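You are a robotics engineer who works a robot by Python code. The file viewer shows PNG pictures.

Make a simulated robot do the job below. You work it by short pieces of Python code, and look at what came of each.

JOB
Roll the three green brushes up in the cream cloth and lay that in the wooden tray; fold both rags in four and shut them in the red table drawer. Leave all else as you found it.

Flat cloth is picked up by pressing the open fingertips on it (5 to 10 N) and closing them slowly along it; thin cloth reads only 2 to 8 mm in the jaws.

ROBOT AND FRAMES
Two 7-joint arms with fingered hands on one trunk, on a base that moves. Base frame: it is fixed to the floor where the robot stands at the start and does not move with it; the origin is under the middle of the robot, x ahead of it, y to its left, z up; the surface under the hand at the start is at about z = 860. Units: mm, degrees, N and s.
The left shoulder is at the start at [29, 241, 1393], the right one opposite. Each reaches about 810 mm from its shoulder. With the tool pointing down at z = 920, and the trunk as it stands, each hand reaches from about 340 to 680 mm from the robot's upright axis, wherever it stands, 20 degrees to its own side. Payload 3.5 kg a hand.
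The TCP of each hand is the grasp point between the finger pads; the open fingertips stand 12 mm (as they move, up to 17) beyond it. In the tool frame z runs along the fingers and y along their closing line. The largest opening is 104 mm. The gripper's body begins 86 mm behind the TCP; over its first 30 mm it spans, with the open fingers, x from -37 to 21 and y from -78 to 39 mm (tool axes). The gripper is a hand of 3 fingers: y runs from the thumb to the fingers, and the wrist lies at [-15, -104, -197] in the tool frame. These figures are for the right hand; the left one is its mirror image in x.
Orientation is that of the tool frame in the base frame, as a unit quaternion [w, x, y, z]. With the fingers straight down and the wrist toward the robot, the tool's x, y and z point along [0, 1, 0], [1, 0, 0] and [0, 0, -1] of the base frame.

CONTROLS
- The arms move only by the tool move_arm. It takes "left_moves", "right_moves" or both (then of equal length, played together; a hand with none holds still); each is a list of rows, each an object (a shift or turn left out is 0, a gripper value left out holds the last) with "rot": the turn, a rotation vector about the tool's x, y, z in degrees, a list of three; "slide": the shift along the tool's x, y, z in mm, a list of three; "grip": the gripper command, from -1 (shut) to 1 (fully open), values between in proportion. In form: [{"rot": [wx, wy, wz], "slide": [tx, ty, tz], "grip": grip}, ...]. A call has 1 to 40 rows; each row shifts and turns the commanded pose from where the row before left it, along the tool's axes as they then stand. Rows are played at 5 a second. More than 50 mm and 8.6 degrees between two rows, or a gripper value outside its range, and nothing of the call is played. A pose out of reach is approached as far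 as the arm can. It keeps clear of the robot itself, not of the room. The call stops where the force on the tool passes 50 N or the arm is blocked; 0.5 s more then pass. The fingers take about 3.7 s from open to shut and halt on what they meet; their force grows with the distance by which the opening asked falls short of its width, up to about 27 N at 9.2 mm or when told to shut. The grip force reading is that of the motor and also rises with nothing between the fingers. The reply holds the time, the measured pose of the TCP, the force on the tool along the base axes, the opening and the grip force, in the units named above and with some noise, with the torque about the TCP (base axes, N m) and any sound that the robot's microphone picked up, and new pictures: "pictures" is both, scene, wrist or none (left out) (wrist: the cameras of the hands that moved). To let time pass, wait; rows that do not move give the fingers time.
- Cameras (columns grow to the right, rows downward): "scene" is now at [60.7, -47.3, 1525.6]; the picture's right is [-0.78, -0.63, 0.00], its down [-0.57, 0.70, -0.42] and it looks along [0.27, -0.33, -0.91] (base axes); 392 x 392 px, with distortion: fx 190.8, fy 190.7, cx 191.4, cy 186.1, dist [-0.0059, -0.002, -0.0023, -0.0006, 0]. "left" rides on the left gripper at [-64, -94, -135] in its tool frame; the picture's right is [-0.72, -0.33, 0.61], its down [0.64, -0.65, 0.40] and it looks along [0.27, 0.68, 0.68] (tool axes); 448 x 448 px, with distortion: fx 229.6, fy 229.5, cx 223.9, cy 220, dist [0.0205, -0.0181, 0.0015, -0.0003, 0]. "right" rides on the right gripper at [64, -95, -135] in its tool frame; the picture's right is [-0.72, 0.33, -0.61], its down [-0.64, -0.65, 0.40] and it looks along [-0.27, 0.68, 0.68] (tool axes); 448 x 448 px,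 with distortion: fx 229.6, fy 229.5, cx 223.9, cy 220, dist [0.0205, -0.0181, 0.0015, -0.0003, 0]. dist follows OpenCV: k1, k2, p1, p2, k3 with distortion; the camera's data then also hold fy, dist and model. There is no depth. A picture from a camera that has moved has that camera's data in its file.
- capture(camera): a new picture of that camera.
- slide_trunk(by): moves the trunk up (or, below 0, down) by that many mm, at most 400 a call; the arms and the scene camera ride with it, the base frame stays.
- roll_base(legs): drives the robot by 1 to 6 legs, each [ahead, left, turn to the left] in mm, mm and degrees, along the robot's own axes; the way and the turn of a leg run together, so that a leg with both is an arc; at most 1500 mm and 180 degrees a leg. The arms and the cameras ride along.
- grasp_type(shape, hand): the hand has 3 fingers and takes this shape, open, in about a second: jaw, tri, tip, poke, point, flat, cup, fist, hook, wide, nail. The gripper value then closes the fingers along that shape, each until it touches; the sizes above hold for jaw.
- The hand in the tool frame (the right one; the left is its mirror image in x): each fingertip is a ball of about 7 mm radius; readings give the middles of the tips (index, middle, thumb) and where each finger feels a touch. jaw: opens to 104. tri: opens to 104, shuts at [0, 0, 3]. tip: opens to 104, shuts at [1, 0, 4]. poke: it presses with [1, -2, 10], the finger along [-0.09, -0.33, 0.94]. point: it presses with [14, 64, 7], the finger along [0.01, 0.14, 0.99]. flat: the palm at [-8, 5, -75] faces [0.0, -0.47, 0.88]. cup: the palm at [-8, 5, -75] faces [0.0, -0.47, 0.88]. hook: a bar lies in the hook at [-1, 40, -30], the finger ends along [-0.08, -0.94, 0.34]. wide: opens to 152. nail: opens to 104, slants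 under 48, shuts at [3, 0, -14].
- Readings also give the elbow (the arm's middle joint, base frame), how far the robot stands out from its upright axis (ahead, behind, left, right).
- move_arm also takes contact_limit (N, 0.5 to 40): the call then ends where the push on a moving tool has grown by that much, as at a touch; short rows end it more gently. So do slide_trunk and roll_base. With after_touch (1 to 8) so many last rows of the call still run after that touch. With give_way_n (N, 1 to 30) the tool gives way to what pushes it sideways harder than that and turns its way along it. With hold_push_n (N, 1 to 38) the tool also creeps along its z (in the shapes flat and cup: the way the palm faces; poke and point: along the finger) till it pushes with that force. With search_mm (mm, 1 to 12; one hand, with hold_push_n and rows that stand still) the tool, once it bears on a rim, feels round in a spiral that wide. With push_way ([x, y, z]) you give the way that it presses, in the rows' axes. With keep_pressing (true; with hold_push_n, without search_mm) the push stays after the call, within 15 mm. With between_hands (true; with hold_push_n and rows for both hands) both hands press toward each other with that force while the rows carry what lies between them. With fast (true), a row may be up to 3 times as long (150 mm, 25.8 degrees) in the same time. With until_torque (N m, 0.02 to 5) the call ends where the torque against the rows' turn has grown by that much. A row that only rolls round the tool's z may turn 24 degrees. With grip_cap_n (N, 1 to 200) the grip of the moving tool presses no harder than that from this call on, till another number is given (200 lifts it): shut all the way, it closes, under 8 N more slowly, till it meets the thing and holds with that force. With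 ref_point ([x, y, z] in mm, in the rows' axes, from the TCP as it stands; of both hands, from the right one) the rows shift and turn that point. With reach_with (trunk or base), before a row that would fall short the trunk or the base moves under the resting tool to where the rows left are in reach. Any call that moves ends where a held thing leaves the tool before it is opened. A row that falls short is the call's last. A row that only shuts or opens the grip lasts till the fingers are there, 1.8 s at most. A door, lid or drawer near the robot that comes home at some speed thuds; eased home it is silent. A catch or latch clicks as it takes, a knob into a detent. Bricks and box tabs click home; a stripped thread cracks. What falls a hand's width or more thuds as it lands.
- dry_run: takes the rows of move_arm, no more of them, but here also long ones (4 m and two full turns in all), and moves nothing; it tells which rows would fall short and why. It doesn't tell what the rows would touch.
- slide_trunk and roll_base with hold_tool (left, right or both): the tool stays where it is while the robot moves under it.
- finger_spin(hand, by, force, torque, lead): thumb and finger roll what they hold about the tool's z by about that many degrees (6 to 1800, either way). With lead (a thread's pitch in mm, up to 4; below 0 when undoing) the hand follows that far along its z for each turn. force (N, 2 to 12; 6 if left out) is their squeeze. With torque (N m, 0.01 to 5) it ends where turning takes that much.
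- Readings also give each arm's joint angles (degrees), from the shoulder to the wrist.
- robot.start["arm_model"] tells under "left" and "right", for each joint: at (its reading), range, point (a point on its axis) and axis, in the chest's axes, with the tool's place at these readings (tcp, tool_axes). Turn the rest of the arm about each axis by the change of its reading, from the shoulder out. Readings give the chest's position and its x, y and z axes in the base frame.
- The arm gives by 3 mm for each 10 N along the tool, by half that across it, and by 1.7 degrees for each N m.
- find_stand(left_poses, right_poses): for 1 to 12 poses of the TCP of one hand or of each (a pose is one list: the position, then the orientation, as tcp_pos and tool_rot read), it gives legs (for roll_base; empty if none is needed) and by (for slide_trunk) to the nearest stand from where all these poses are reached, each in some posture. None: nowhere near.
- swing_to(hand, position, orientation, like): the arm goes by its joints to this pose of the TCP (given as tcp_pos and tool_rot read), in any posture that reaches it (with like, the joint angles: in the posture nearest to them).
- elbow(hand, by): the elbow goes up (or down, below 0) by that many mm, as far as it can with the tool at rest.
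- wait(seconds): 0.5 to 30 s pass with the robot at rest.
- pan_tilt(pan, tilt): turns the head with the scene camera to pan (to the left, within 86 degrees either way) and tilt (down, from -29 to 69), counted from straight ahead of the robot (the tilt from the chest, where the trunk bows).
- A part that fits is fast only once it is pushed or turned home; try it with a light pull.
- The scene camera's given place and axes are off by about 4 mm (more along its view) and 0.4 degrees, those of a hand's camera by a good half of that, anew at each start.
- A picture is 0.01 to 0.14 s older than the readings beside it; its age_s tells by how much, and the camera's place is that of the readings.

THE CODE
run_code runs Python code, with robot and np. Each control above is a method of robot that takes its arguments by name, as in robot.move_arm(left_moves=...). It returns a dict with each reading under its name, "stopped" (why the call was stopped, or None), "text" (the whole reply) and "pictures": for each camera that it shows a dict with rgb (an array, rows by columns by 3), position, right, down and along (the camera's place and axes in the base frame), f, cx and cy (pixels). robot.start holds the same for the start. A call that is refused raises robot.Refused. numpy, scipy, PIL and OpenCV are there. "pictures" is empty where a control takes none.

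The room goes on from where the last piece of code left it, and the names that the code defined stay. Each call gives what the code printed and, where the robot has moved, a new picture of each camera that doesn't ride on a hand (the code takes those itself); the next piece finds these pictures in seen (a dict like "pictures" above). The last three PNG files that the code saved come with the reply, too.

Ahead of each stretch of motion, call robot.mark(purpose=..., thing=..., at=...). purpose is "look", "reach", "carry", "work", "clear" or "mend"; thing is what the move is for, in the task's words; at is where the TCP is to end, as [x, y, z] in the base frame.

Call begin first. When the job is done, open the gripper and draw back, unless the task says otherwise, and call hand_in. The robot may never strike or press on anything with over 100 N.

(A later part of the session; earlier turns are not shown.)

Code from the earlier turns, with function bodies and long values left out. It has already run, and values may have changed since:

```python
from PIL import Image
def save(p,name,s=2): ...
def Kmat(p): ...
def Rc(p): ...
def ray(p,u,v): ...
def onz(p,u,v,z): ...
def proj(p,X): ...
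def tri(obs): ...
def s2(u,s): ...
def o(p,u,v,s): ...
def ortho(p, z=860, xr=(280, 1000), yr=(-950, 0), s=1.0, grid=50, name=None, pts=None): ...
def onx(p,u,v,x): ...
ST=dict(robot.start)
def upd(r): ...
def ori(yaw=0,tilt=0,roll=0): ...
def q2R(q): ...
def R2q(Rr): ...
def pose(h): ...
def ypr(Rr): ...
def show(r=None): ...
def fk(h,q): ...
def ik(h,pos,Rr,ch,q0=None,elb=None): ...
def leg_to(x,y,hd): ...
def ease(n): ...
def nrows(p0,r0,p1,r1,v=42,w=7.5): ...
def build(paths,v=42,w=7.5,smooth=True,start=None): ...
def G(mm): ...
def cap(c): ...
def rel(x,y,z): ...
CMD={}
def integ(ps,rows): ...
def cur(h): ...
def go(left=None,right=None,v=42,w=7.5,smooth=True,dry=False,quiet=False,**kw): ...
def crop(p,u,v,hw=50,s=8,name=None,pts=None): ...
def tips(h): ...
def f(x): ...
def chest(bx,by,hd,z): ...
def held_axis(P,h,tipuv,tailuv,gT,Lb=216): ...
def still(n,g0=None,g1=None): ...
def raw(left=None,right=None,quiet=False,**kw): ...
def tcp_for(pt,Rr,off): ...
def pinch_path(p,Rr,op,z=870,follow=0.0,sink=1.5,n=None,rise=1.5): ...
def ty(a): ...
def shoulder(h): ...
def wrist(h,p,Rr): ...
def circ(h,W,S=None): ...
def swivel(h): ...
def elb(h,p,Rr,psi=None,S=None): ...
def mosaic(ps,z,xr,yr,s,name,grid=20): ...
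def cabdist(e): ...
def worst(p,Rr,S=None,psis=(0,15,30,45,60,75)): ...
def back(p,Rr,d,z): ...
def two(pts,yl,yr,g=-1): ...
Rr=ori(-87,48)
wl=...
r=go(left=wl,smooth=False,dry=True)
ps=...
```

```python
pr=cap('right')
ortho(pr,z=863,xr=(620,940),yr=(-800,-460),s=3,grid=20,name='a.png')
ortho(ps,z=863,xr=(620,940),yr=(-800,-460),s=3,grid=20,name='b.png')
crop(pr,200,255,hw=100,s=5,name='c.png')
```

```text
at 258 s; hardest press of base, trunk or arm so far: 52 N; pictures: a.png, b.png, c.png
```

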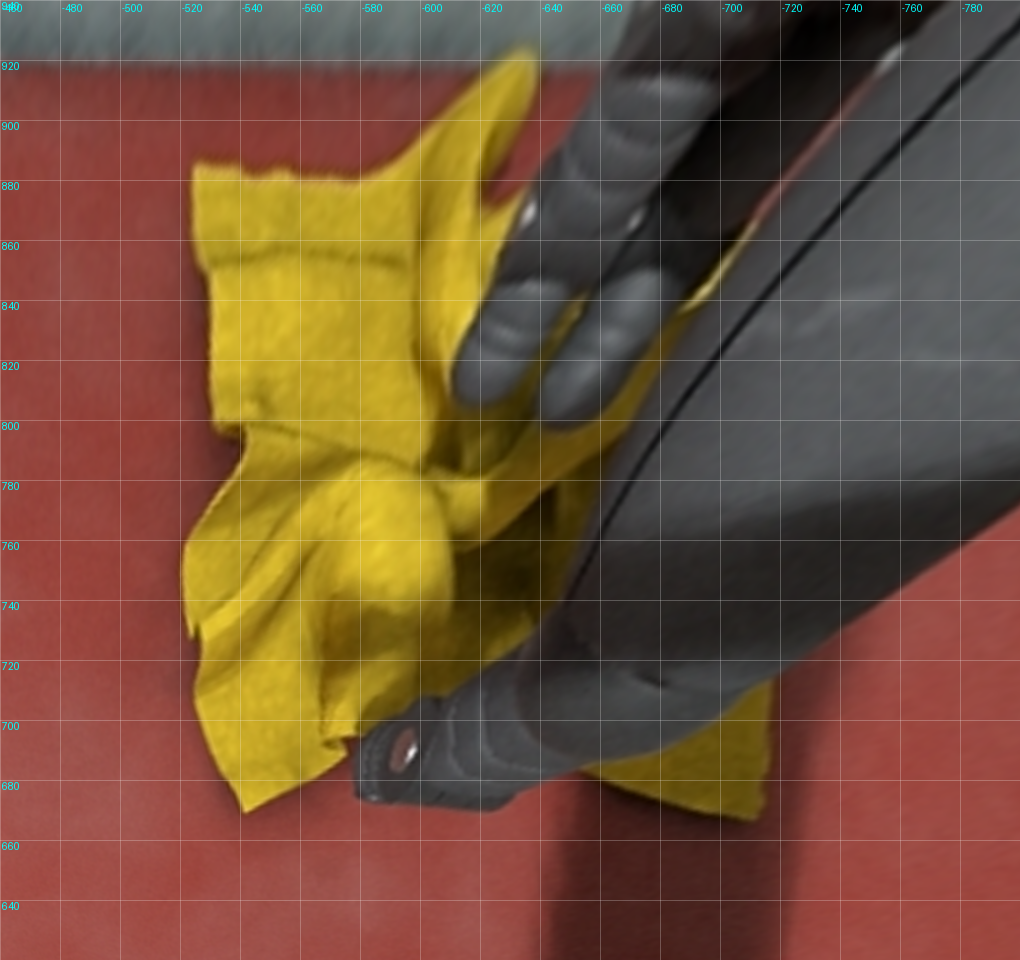

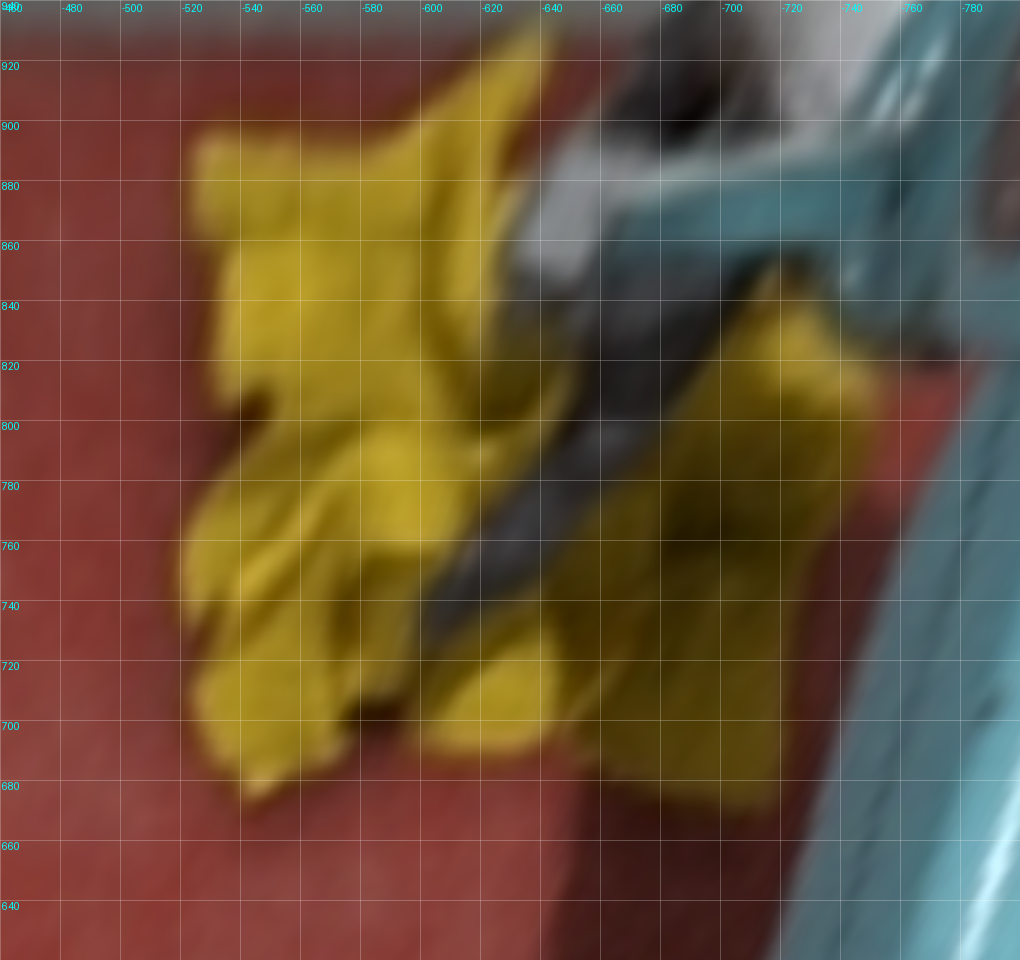

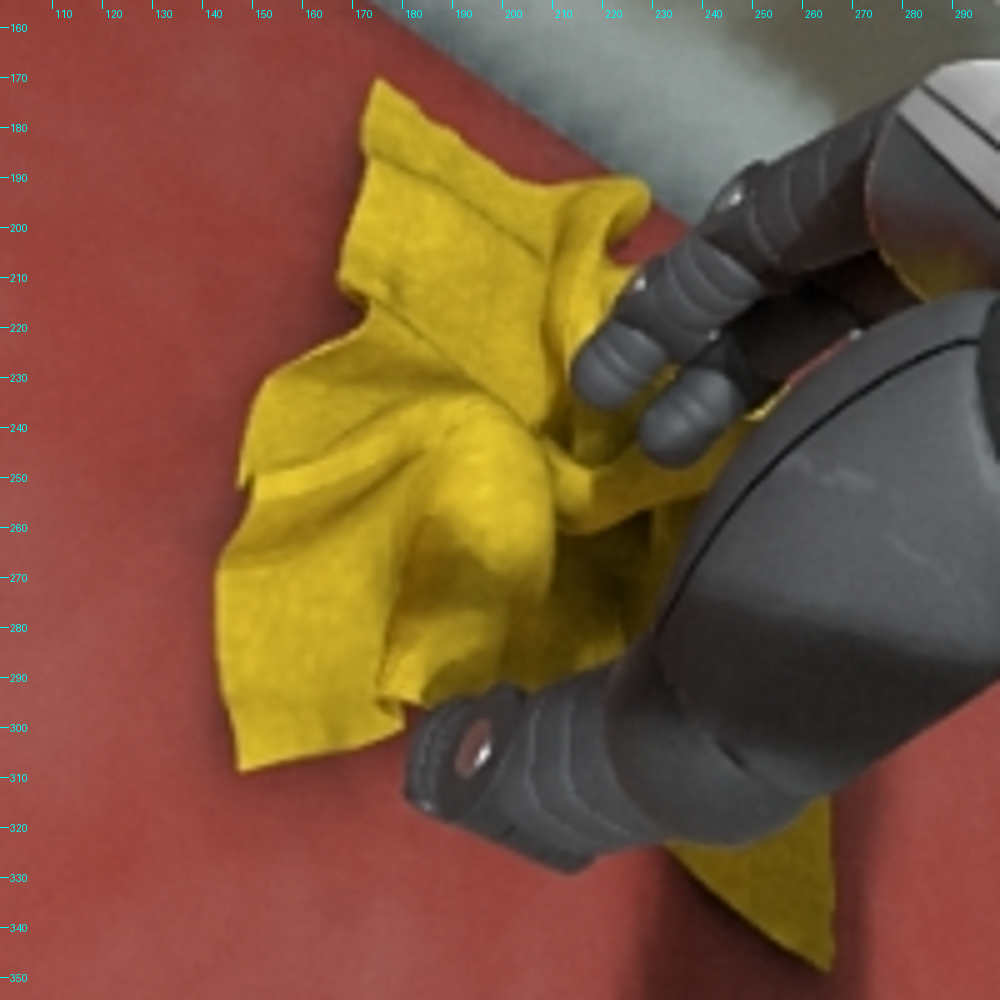

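```python
PL=np.array([702,-548,870.]); PR=np.array([700,-694,870.])
for bx,by,hd,cz in[(66,-190,0,1243),(75,-195,-20,1243),(75,-195,-30,1243),(75,-195,-25,1143),(80,-240,-20,1243),(80,-240,-20,1143),(80,-240,-15,1143),(85,-280,-10,1143),(85,-280,-15,1193)]:
    ch=chest(bx,by,hd,cz)
    a=ik('left',PL,ori(-42,0),ch,q0=[60,0,-60,60,10,-70,40]); b=ik('right',PR,ori(-5,0),ch,q0=ST['right_joint angles'])
    print((bx,by,hd,cz),'L',a[0],a[1],a[2],'R',b[0],b[1],b[2])
```

```text
(66, -190, 0, 1243) L 158.7 [ 71. -20. -90.  38.  39. -24.  41.] [ 368.  -80. 1126.] R 0.0 [ 58.  29.  -0.  33.  32. -54. -24.] [ 345. -578. 1102.]
(75, -195, -20, 1243) L 66.7 [ 76. -20. -90.  14.  59. -28.  27.] [ 405. -198. 1147.] R 39.9 [ 73.   7. -22.  11.  38. -36. -25.] [ 306. -561. 1150.]
(75, -195, -30, 1243) L 33.1 [ 74. -14. -55.  11.  34. -35.  20.] [ 431. -232. 1149.] R 72.6 [ 74.  -3. -39.  11.  47. -30. -21.] [ 266. -546. 1149.]
(75, -195, -25, 1143) L 20.7 [ 87. -20. -56.  11.  40. -46.  17.] [ 435. -234. 1099.] R 26.4 [ 85.   1. -14.  11.  27. -48. -23.] [ 310. -567. 1099.]
(80, -240, -20, 1243) L 37.6 [ 74. -20. -66.  11.  44. -33.  16.] [ 414. -240. 1149.] R 23.0 [ 73.   3. -15.  11.  28. -39. -21.] [ 318. -589. 1150.]
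(80, -240, -20, 1143) L 9.4 [ 90. -20. -86.  13.  72. -46.  16.] [ 438. -253. 1100.] R 0.0 [ 78.   4. -11.  29.  21. -62. -15.] [ 331. -606. 1059.]
(80, -240, -15, 1143) L 27.3 [ 89. -20. -90.  22.  70. -43.  22.] [ 437. -221. 1096.] R 0.0 [ 69.  13. -12.  46.  24. -69. -11.] [ 331. -619. 1019.]
(85, -280, -10, 1143) L 21.1 [ 89. -20. -90.  26.  70. -44.  20.] [ 439. -230. 1096.] R 0.0 [ 59.  18. -12.  66.  24. -77.  -2.] [ 333. -658.  978.]
(85, -280, -15, 1193) L 13.7 [ 83. -20. -89.  16.  71. -40.  15.] [ 430. -258. 1124.] R 0.0 [ 62.  10. -14.  48.  22. -64.  -7.] [ 323. -638. 1042.]
at 258 s; hardest press of base, trunk or arm so far: 52 N; pictures: none, as the robot has not moved
```

```python
RR=ori(-6,0)
wr=[([720,-552,915],ori(-8,2),G(58)),([730,-555,882],RR,G(58))]
wl=[([500,-70,975],ori(-50,10),G(50)),([540,-90,965],ori(-22,2),G(58))]
r=go(left=wl,right=wr,dry=True)
print([worst(np.array(p,float),RR) for p in([730,-555,872],[690,-420,872],[648,-275,872])])
if 'every row' in r['text']:
    robot.mark(purpose='reach',thing='yellow rag',at=[730,-555,871])
    go(left=wl,right=wr)
    go(right=[([730,-555,868],RR,G(58),5)],smooth=False,contact_limit=5)
    pr=cap('right'); save(pr,'a.png',2)
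```

```text
10 rows; every row is in reach
left fingertips at the last pose, as now bent (base frame): [[562.0, -106.0, 962.0], [569.0, -90.0, 961.0], [514.0, -80.0, 961.0]]
right fingertips at the last pose, as now bent (base frame): [[766.0, -553.0, 878.0], [764.0, -570.0, 878.0], [693.0, -551.0, 879.0]]
[263, 273, 342]
t 260.6 stopped None base [65.7, -190.3, 0.0] chest [100.1, -192.2, 1242.9] out [730.0, 240.0, 470.0, 410.0]
  left [539.5, -90.0, 964.9] [-22.2   1.9  -0.3] F [-0.1, 0.1, -0.2] open 56.6 gf 0.1 elb [323.0, 208.0, 1082.0] q [54.1, 36.5, -57.7, 119.5, 35.3, -80.8, 44.6]
  right [730.5, -554.9, 881.6] [-6.3  0.3 -0.1] F [0.5, -0.3, 0.3] open 56.4 gf 0.1 elb [346.0, -531.0, 1065.0] q [52.2, 20.1, -11.8, 53.1, 20.3, -60.9, 3.7]
  >> ['hardest press of base, trunk or arm so far: 52 N', 'stops so far: 2']
t 262.5 stopped stopped in row 5 (right hand): the force on the tool changed by as much as was asked; the commanded pose now lies on the row's line, as far along as the tool got base [65.7, -190.3, 0.0] chest [99.6, -192.1, 1242.9] out [740.0, 240.0, 470.0, 410.0]
  left [539.0, -90.1, 965.1] [-22.3   2.   -0.3] F [-0.3, 0.3, 0.2] open 56.6 gf 0.1 elb [323.0, 208.0, 1082.0] q [54.1, 36.5, -57.7, 119.5, 35.3, -80.7, 44.5]
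  right [730.2, -554.9, 873.3] [-6.   0.  -0.2] F [-0.4, -0.2, 1.8] open 57.6 gf 0.0 elb [347.0, -530.0, 1066.0] q [52.6, 19.8, -11.9, 50.9, 20.6, -59.5, 2.6]
  >> ['hardest press of base, trunk or arm so far: 52 N', 'stops so far: 2', "stopped in row 5 (right hand): the force on the tool changed by as much as was asked; the commanded pose now lies on the row's line, as far along as the tool got"]
at 263 s; hardest press of base, trunk or arm so far: 52 N; pictures: scene, a.png
```

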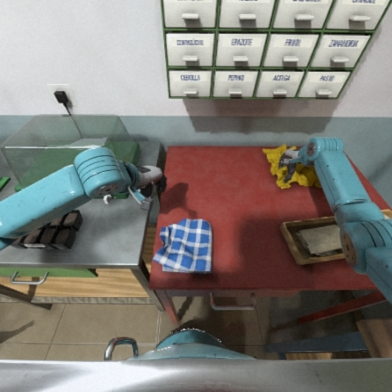

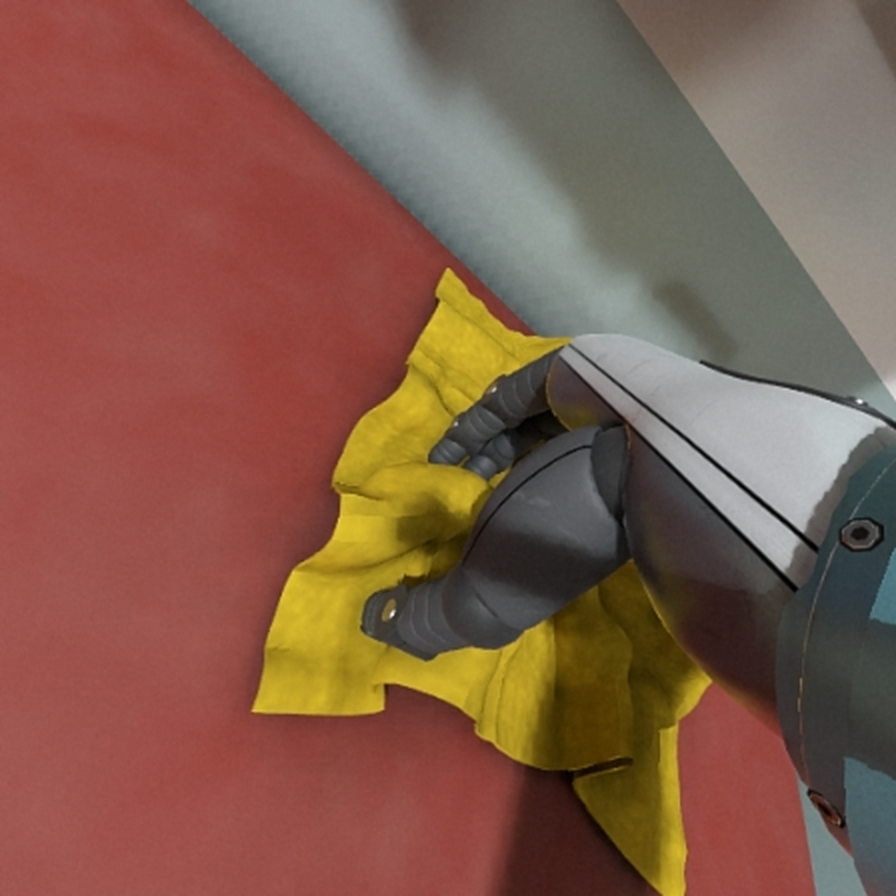

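```python
p0,_=pose('right')
wr=[([660,-285,p0[2]],RR,G(58))]
r=go(right=wr,v=22,dry=True)
if 'every row' in r['text']:
    robot.mark(purpose='work',thing='yellow rag',at=[660,-285,871])
    go(right=[([p0[0],p0[1],p0[2]],RR,G(58),2),([722,-525,p0[2]],RR,G(58),2),([664,-300,p0[2]],RR,G(58),10),([660,-285,p0[2]],RR,G(58),1)],smooth=False,hold_push_n=5)
    ps=cap('scene'); pr=cap('right'); pl=cap('left')
    ortho(ps,z=863,xr=(480,900),yr=(-640,-140),s=2,grid=20,name='a.png')
    ortho(pl,z=863,xr=(480,900),yr=(-640,-140),s=2,grid=20,name='b.png')
    ortho(pr,z=863,xr=(480,900),yr=(-640,-140),s=2,grid=20,name='c.png')
```

```text
14 rows; every row is in reach
right fingertips at the last pose, as now bent (base frame): [[696.0, -283.0, 869.0], [694.0, -300.0, 869.0], [622.0, -281.0, 871.0]]
t 266.1 stopped None base [65.7, -190.3, 0.0] chest [99.6, -192.2, 1242.9] out [660.0, 240.0, 470.0, 300.0]
  left [539.1, -90.3, 965.3] [-22.3   2.   -0.3] F [-0.3, -0.1, 0.0] open 56.6 gf 0.1 elb [323.0, 208.0, 1082.0] q [54.1, 36.5, -57.7, 119.5, 35.3, -80.7, 44.5]
  right [660.4, -285.2, 873.2] [-6.2  0.1  0.1] F [0.2, -1.1, 4.3] open 57.2 gf 0.0 elb [310.0, -408.0, 1006.0] q [39.8, -2.4, -25.8, 77.2, -6.7, -77.3, 32.2]
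  >> ['hardest press of base, trunk or arm so far: 52 N', 'stops so far: 2']
at 266 s; hardest press of base, trunk or arm so far: 52 N; pictures: scene, a.png, b.png, c.png
```

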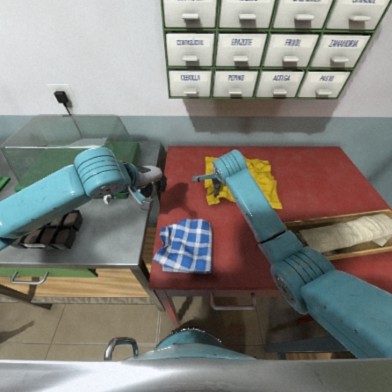

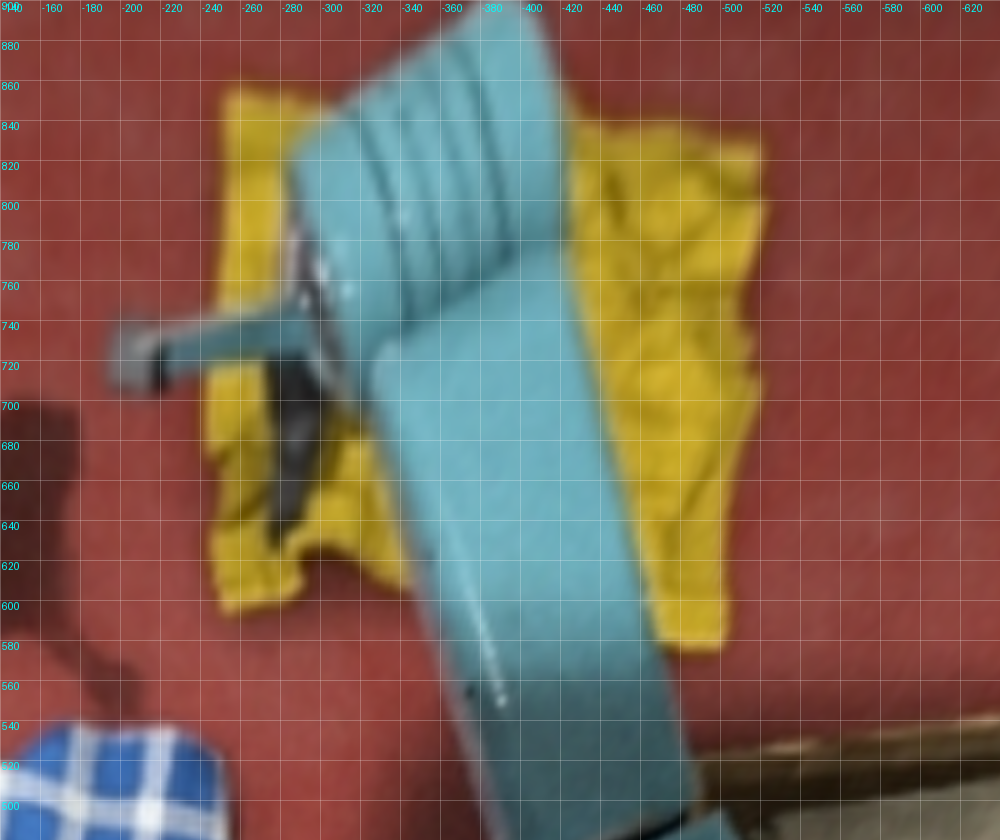

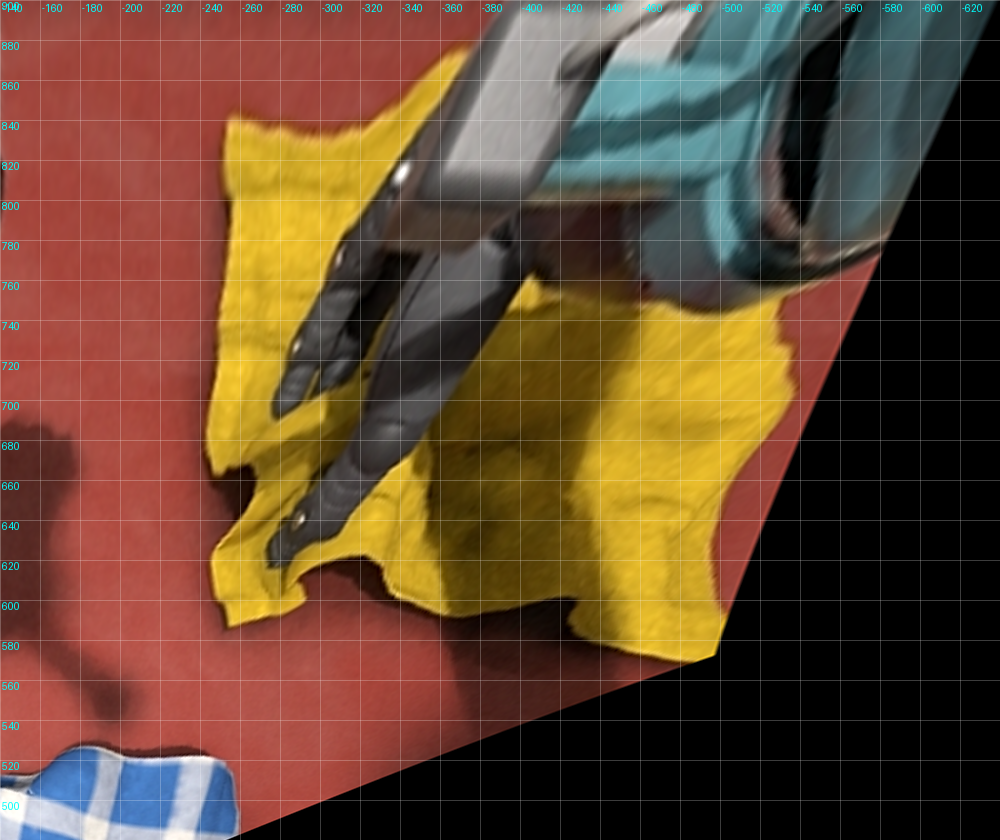

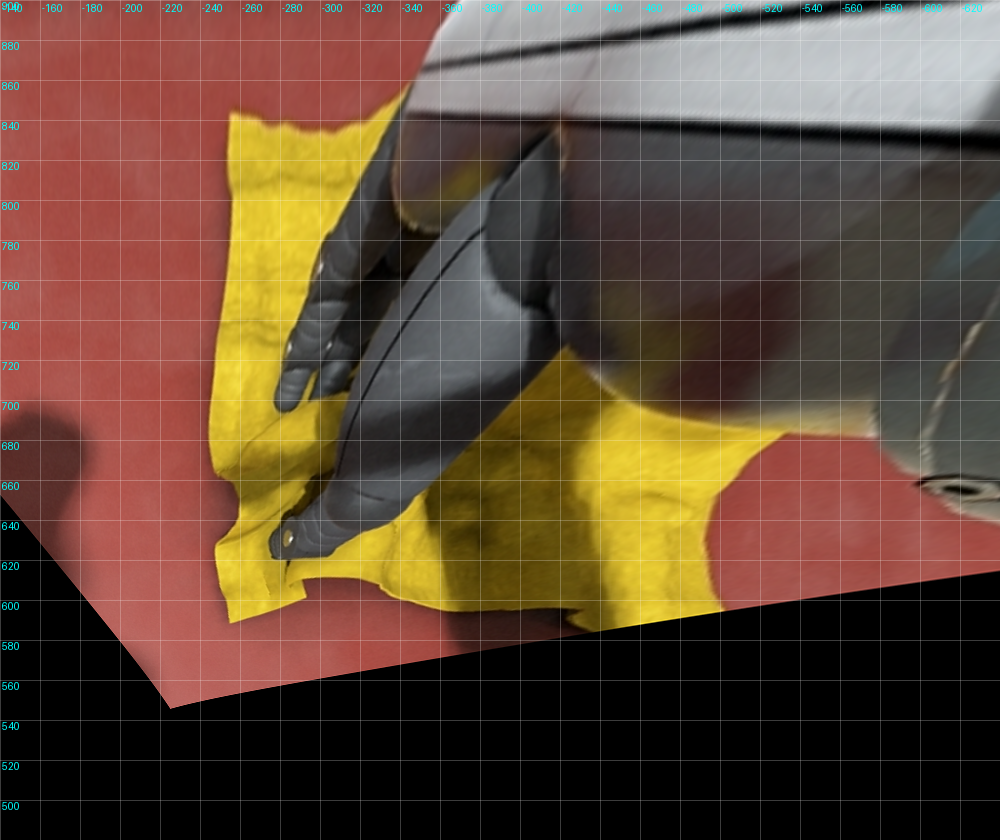

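```python
CMD.clear()
RL=ori(-4,1); RR=ori(-4,1)
wr=[([655,-300,905],ori(-6,0),G(58)),([620,-400,918],ori(-5,1),G(57)),([588,-474,888],RR,G(56))]
wl=[([550,-110,962],ori(-20,2),G(58)),([585,-195,930],ori(-12,1),G(57)),([610,-271,888],RL,G(56))]
print([worst(np.array(w[0],float),w[1]) for w in wr])
r=go(left=wl,right=wr,v=32,dry=True)
if 'every row' in r['text']:
    robot.mark(purpose='reach',thing='yellow rag, near corners',at=[588,-474,872])
    go(left=wl,right=wr,v=32)
    ps=cap('scene'); pr=cap('right'); pl=cap('left')
    ortho(pl,z=863,xr=(540,740),yr=(-420,-200),s=4,grid=20,name='a.png',pts=tips('left'))
    ortho(pr,z=863,xr=(520,720),yr=(-560,-340),s=4,grid=20,name='b.png',pts=tips('right'))
    ortho(ps,z=863,xr=(480,900),yr=(-640,-140),s=2,grid=20,name='c.png')
```

```text
[327, 226, 151]
10 rows; every row is in reach
left fingertips at the last pose, as now bent (base frame): [[646.0, -280.0, 884.0], [647.0, -263.0, 884.0], [573.0, -268.0, 884.0]]
right fingertips at the last pose, as now bent (base frame): [[624.0, -470.0, 881.0], [623.0, -488.0, 881.0], [551.0, -471.0, 881.0]]
t 268.5 stopped None base [65.7, -190.3, 0.0] chest [99.9, -192.1, 1243.1] out [610.0, 240.0, 300.0, 470.0]
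  left [609.7, -271.2, 887.4] [-4.1  0.9 -0. ] F [-0.2, -0.1, -0.2] open 55.7 gf 0.1 elb [373.0, -1.0, 1082.0] q [61.9, -4.0, -72.9, 69.3, 17.7, -76.9, 65.7]
  right [587.9, -473.8, 884.7] [-3.9  0.8  0.4] F [0.2, 0.2, 0.1] open 56.0 gf 0.0 elb [231.0, -588.0, 1007.0] q [25.4, 32.9, -20.5, 105.3, 20.9, -76.8, 29.7]
  >> ['hardest press of base, trunk or arm so far: 52 N', 'stops so far: 2']
at 268 s; hardest press of base, trunk or arm so far: 52 N; pictures: scene, a.png, b.png, c.png
```

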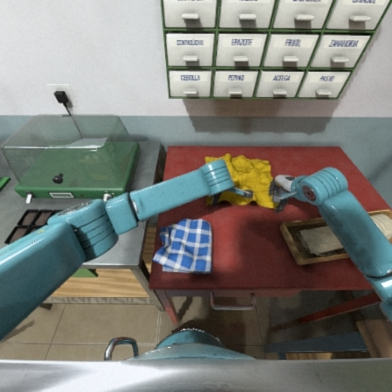

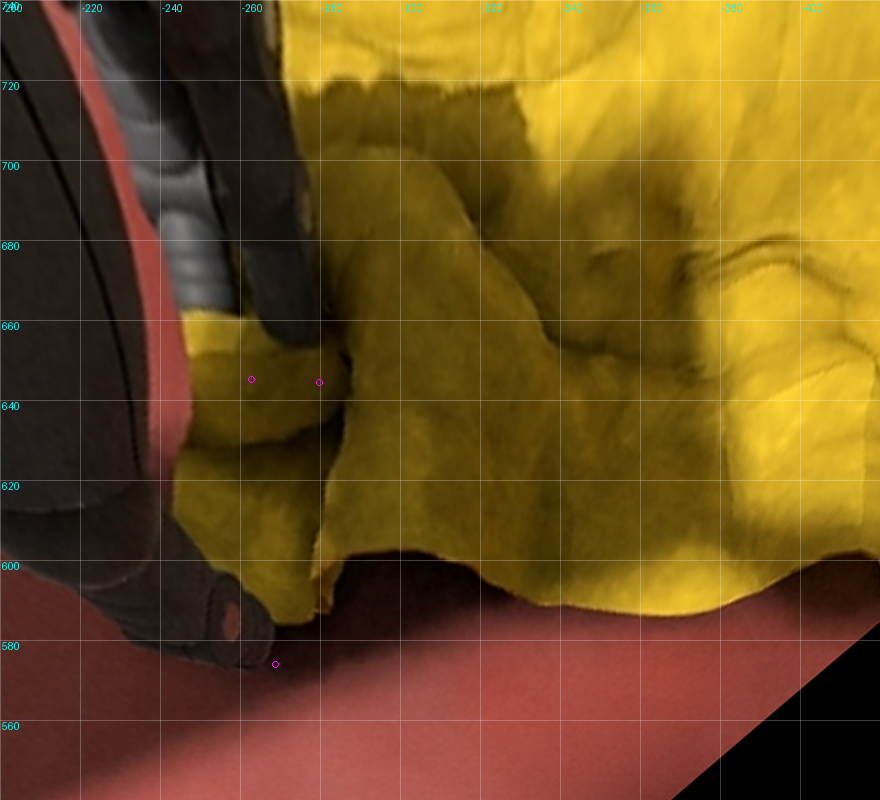

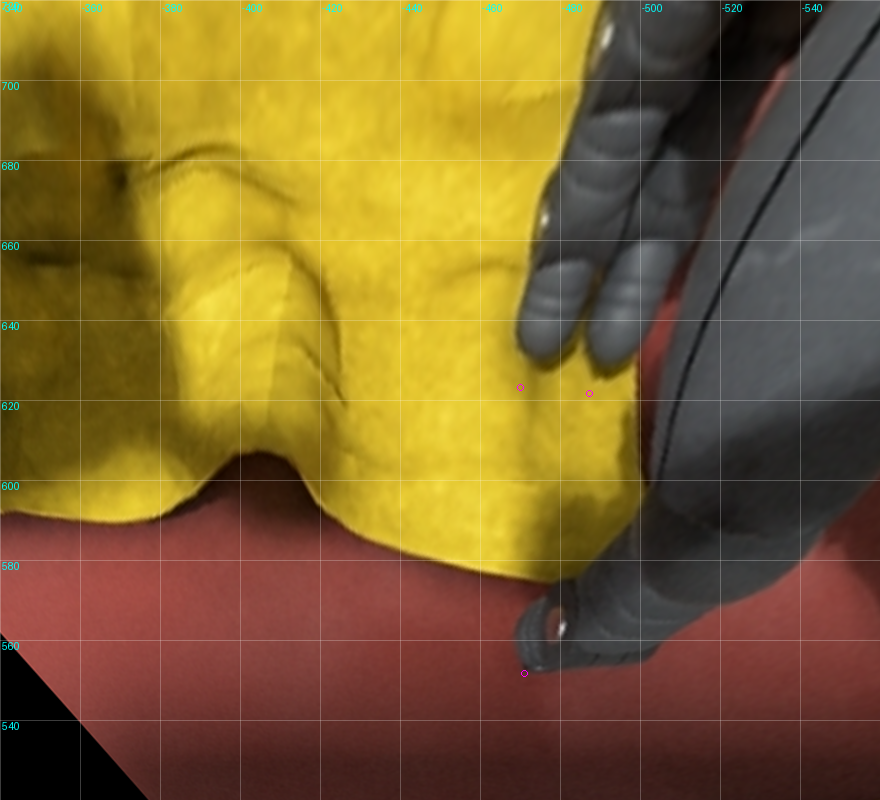

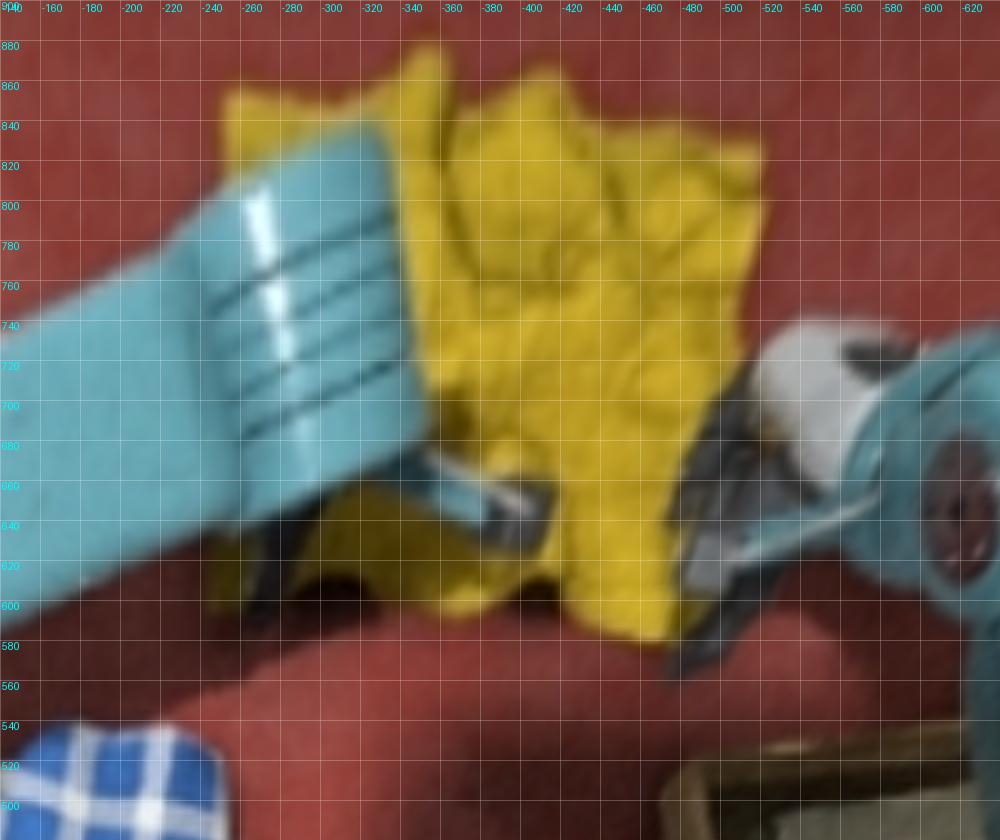

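```python
wl=pinch_path((591,-264),RL,56,z=868.8,follow=22,sink=1.0,n=11,rise=2)
wr=pinch_path((586,-475),RR,56,z=868.8,follow=22,sink=1.0,n=11,rise=2)
wl=[(np.array([592,-265,886.]),RL,G(56),1)]+wl; wr=[(np.array([587,-474,882.]),RR,G(56),1)]+wr
r=go(left=wl,right=wr,smooth=False,dry=True)
if 'every row' in r['text']:
    robot.mark(purpose='reach',thing='yellow rag, near corners',at=[608,-476,870])
    go(left=wl,right=wr,smooth=False)
    robot.mark(purpose='work',thing='yellow rag',at=[605,-478,930])
    go(left=[([607,-255,930],ori(-2,1),-1)],right=[([605,-478,930],ori(-2,1),-1)],v=22)
    pl=cap('left'); pr=cap('right'); ps=cap('scene')
    m=Image.new('RGB',(1792,896)); m.paste(Image.fromarray(pl['rgb']).resize((896,896),Image.LANCZOS),(0,0)); m.paste(Image.fromarray(pr['rgb']).resize((896,896),Image.LANCZOS),(896,0)); m.save('b.png')
    crop(ps,245,190,hw=60,s=8,name='a.png')
```

```text
19 rows; every row is in reach
left fingertips at the last pose, as now bent (base frame): [[648.0, -274.0, 867.0], [649.0, -257.0, 867.0], [578.0, -263.0, 867.0]]
right fingertips at the last pose, as now bent (base frame): [[643.0, -473.0, 867.0], [642.0, -490.0, 867.0], [572.0, -474.0, 867.0]]
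t 272.7 stopped None base [65.8, -190.3, 0.0] chest [99.3, -192.0, 1243.3] out [600.0, 240.0, 300.0, 460.0]
  left [613.7, -265.5, 872.0] [-4.1  1.  -0.1] F [-1.3, 0.6, 4.7] open 4.0 gf 27.7 elb [386.0, 7.0, 1102.0] q [67.5, -2.3, -83.7, 67.3, 25.1, -71.4, 72.7]
  right [607.7, -476.1, 871.7] [-3.9  0.9 -0.2] F [0.4, 0.4, 2.2] open 6.5 gf 27.0 elb [244.0, -579.0, 1007.0] q [28.0, 31.0, -21.9, 98.8, 19.9, -73.4, 28.0]
  >> ['hardest press of base, trunk or arm so far: 52 N', 'stops so far: 2']
t 274.0 stopped None base [65.7, -190.4, 0.0] chest [100.1, -192.3, 1243.0] out [590.0, 240.0, 300.0, 470.0]
  left [607.3, -255.2, 931.3] [-1.9  1.1  0.1] F [0.1, -2.5, -0.5] open 1.3 gf 27.0 elb [399.0, 24.0, 1124.0] q [72.1, 0.9, -80.8, 77.7, 28.5, -81.7, 74.2]
  right [605.1, -478.3, 928.6] [-1.9  0.9 -0.2] F [0.1, 2.7, -0.4] open 2.3 gf 27.3 elb [257.0, -591.0, 1023.0] q [32.0, 33.4, -19.9, 104.9, 25.2, -82.0, 26.3]
  >> ['hardest press of base, trunk or arm so far: 52 N', 'stops so far: 2']
at 274 s; hardest press of base, trunk or arm so far: 52 N; pictures: scene, b.png, a.png
```

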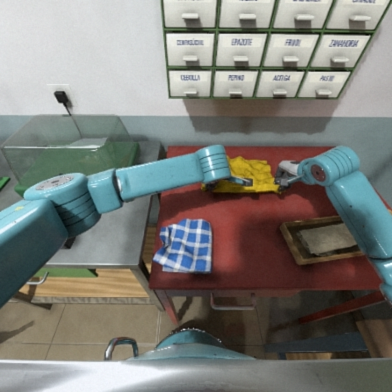

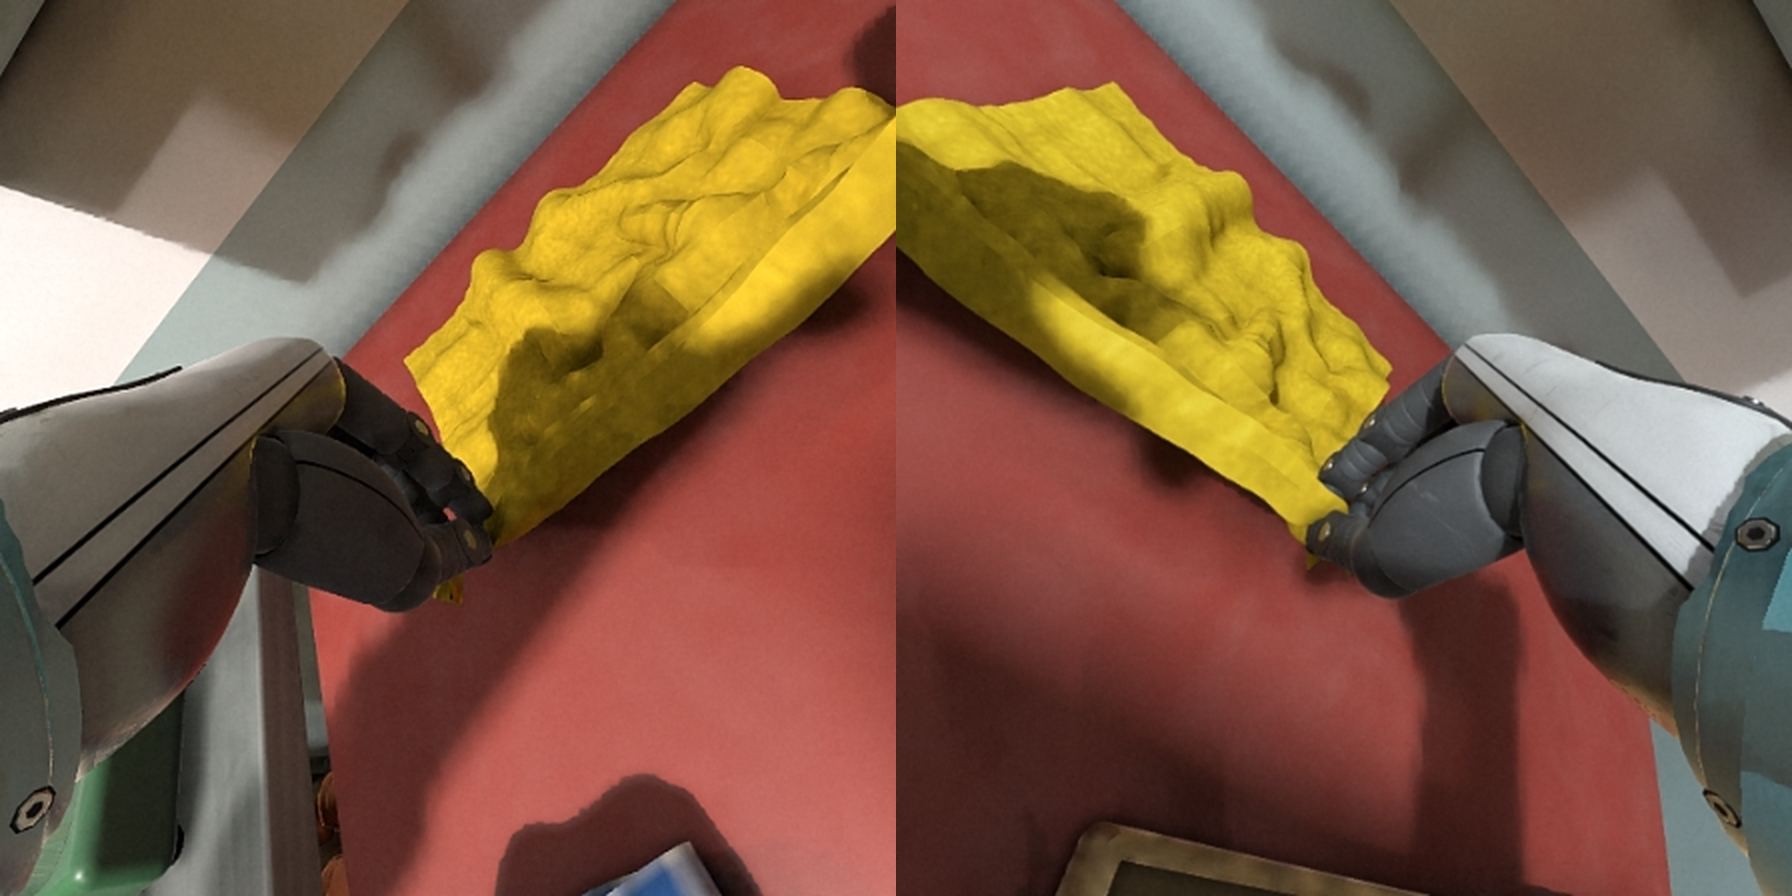

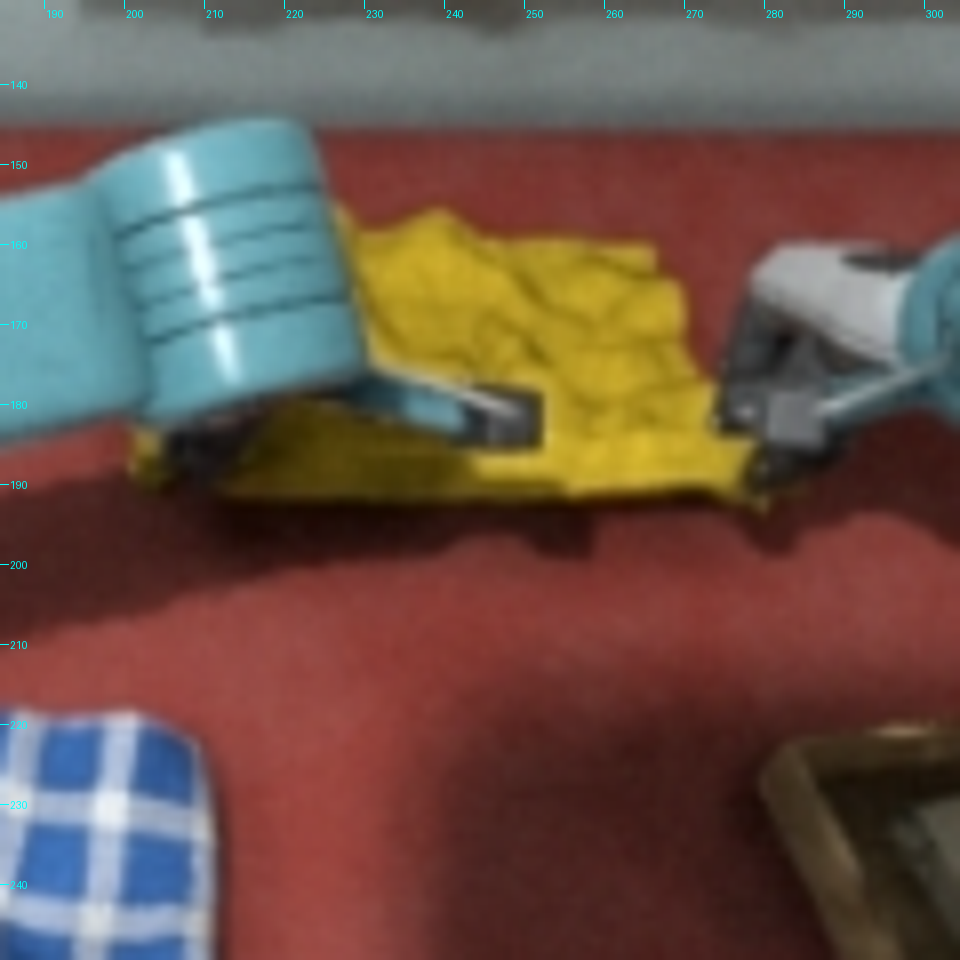

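```python
def two2(pts,g=-1,yaw=(-2,-2),sp=221):
    return [([x,y,z],ori(yaw[0],t),g) for x,y,z,t in pts],[([x,y-sp,z],ori(yaw[1],t),g) for x,y,z,t in pts]
wl,wr=two2([(600,-245,1010,5),(580,-205,1100,11),(545,-140,1132,15)])
print([worst(np.array(w[0],float),w[1]) for w in wr])
r=go(left=wl,right=wr,v=24,dry=True)
if 'every row' in r['text']:
    robot.mark(purpose='work',thing='yellow rag',at=[545,-361,1132])
    go(left=wl,right=wr,v=24)
    pl=cap('left'); pr=cap('right'); ps=cap('scene')
    m=Image.new('RGB',(1792,896)); m.paste(Image.fromarray(pl['rgb']).resize((896,896),Image.LANCZOS),(0,0)); m.paste(Image.fromarray(pr['rgb']).resize((896,896),Image.LANCZOS),(896,0)); m.save('b.png')
    crop(ps,215,175,hw=70,s=7,name='a.png')
```

```text
[156, 176, 229]
13 rows; every row is in reach
left fingertips at the last pose, as now bent (base frame): [[553.0, -146.0, 1131.0], [551.0, -129.0, 1132.0], [541.0, -140.0, 1131.0]]
right fingertips at the last pose, as now bent (base frame): [[555.0, -355.0, 1129.0], [552.0, -373.0, 1129.0], [542.0, -363.0, 1130.0]]
t 277.2 stopped None base [65.7, -190.3, 0.0] chest [100.1, -192.2, 1243.2] out [520.0, 240.0, 400.0, 440.0]
  left [544.2, -140.0, 1132.2] [-1.9 15.  -0.2] F [0.7, -0.7, 0.0] open 1.3 gf 26.9 elb [405.0, 147.0, 1211.0] q [87.7, 24.4, -70.5, 123.8, 38.5, -105.7, 80.1]
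  right [545.3, -361.2, 1129.9] [-2.2 14.8 -0. ] F [-0.1, 0.9, -0.5] open 1.5 gf 26.8 elb [351.0, -563.0, 1095.0] q [58.6, 28.5, -34.9, 132.7, 24.9, -115.3, 50.1]
  >> ['hardest press of base, trunk or arm so far: 52 N', 'stops so far: 2']
at 278 s; hardest press of base, trunk or arm so far: 52 N; pictures: scene, b.png, a.png
```

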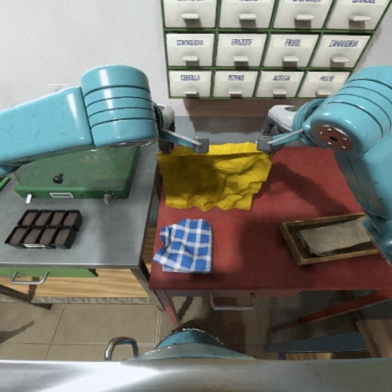

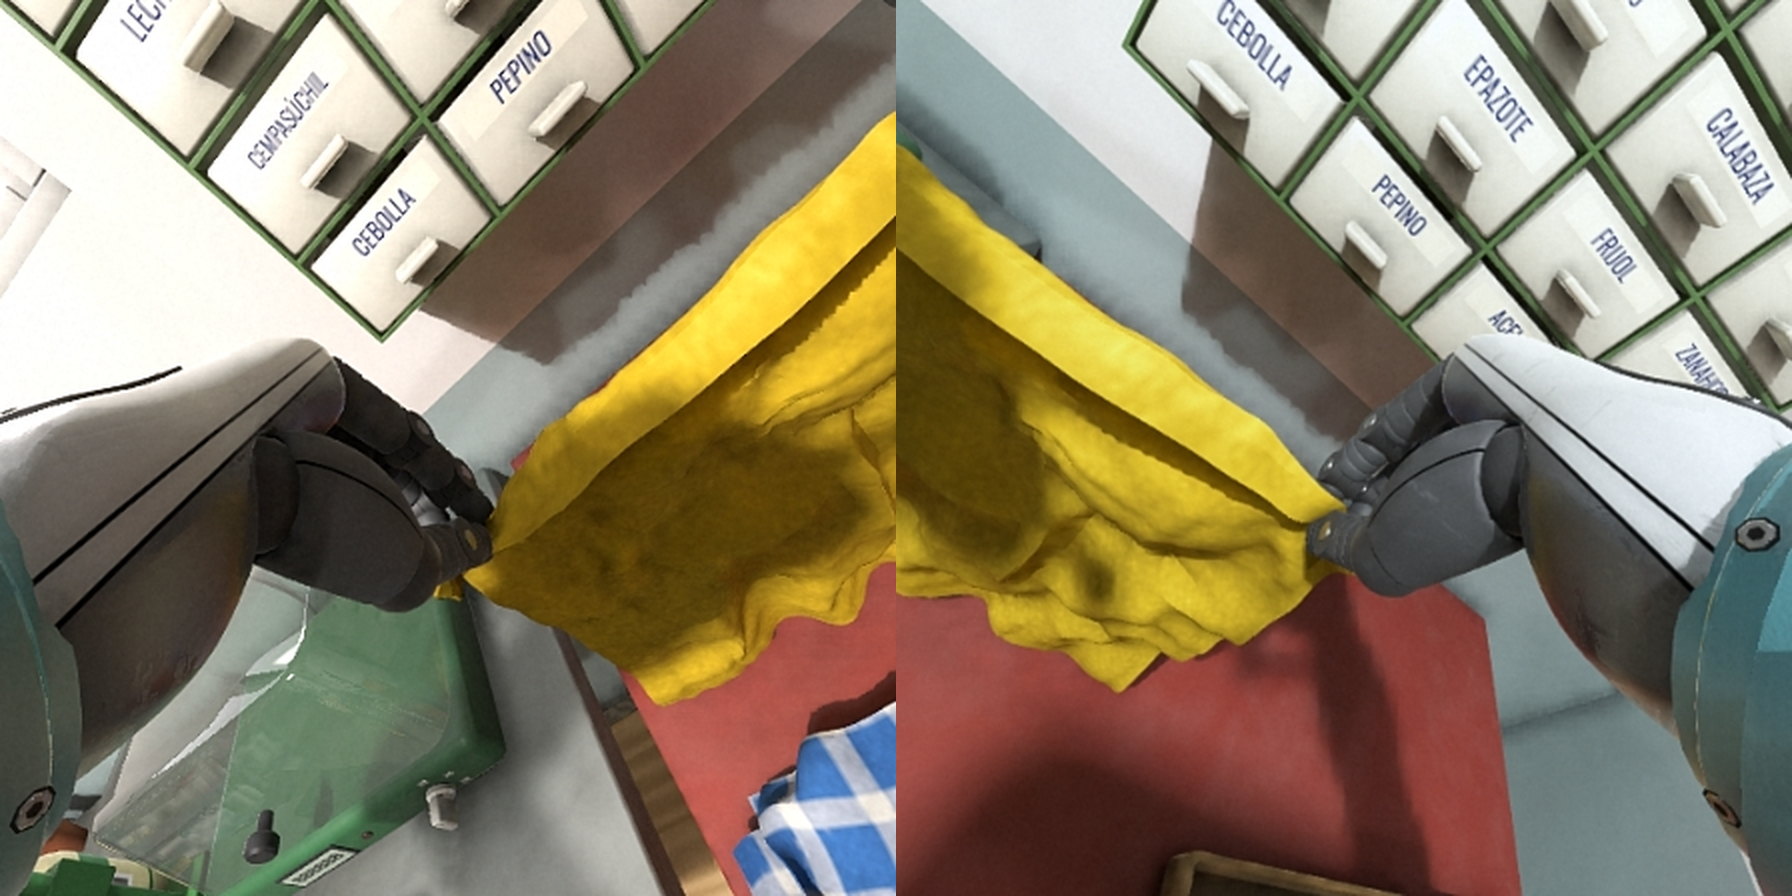

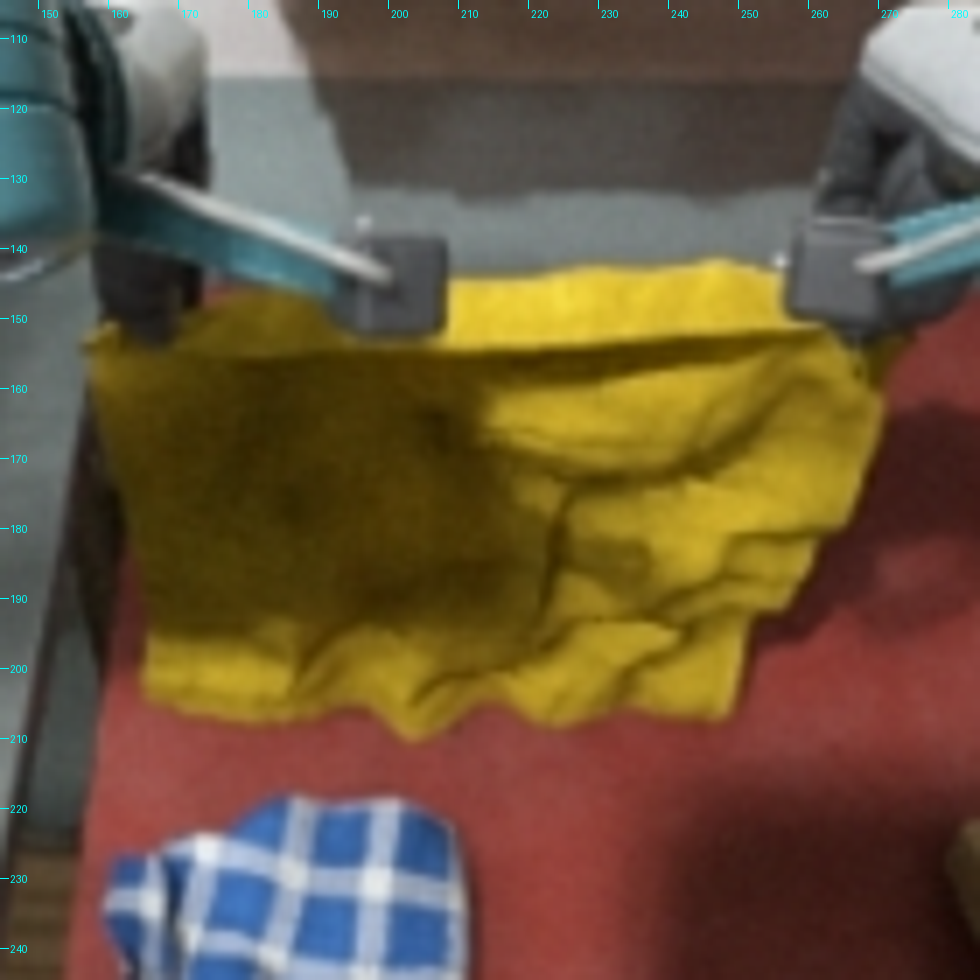

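```python
pl=cap('left'); pr=cap('right'); ps=cap('scene')
crop(ps,208,185,hw=55,s=9,name='a.png')
crop(pl,370,310,hw=75,s=6,name='b.png')
crop(pr,80,310,hw=80,s=6,name='c.png')
```

```text
at 280 s; hardest press of base, trunk or arm so far: 52 N; pictures: a.png, b.png, c.png
```

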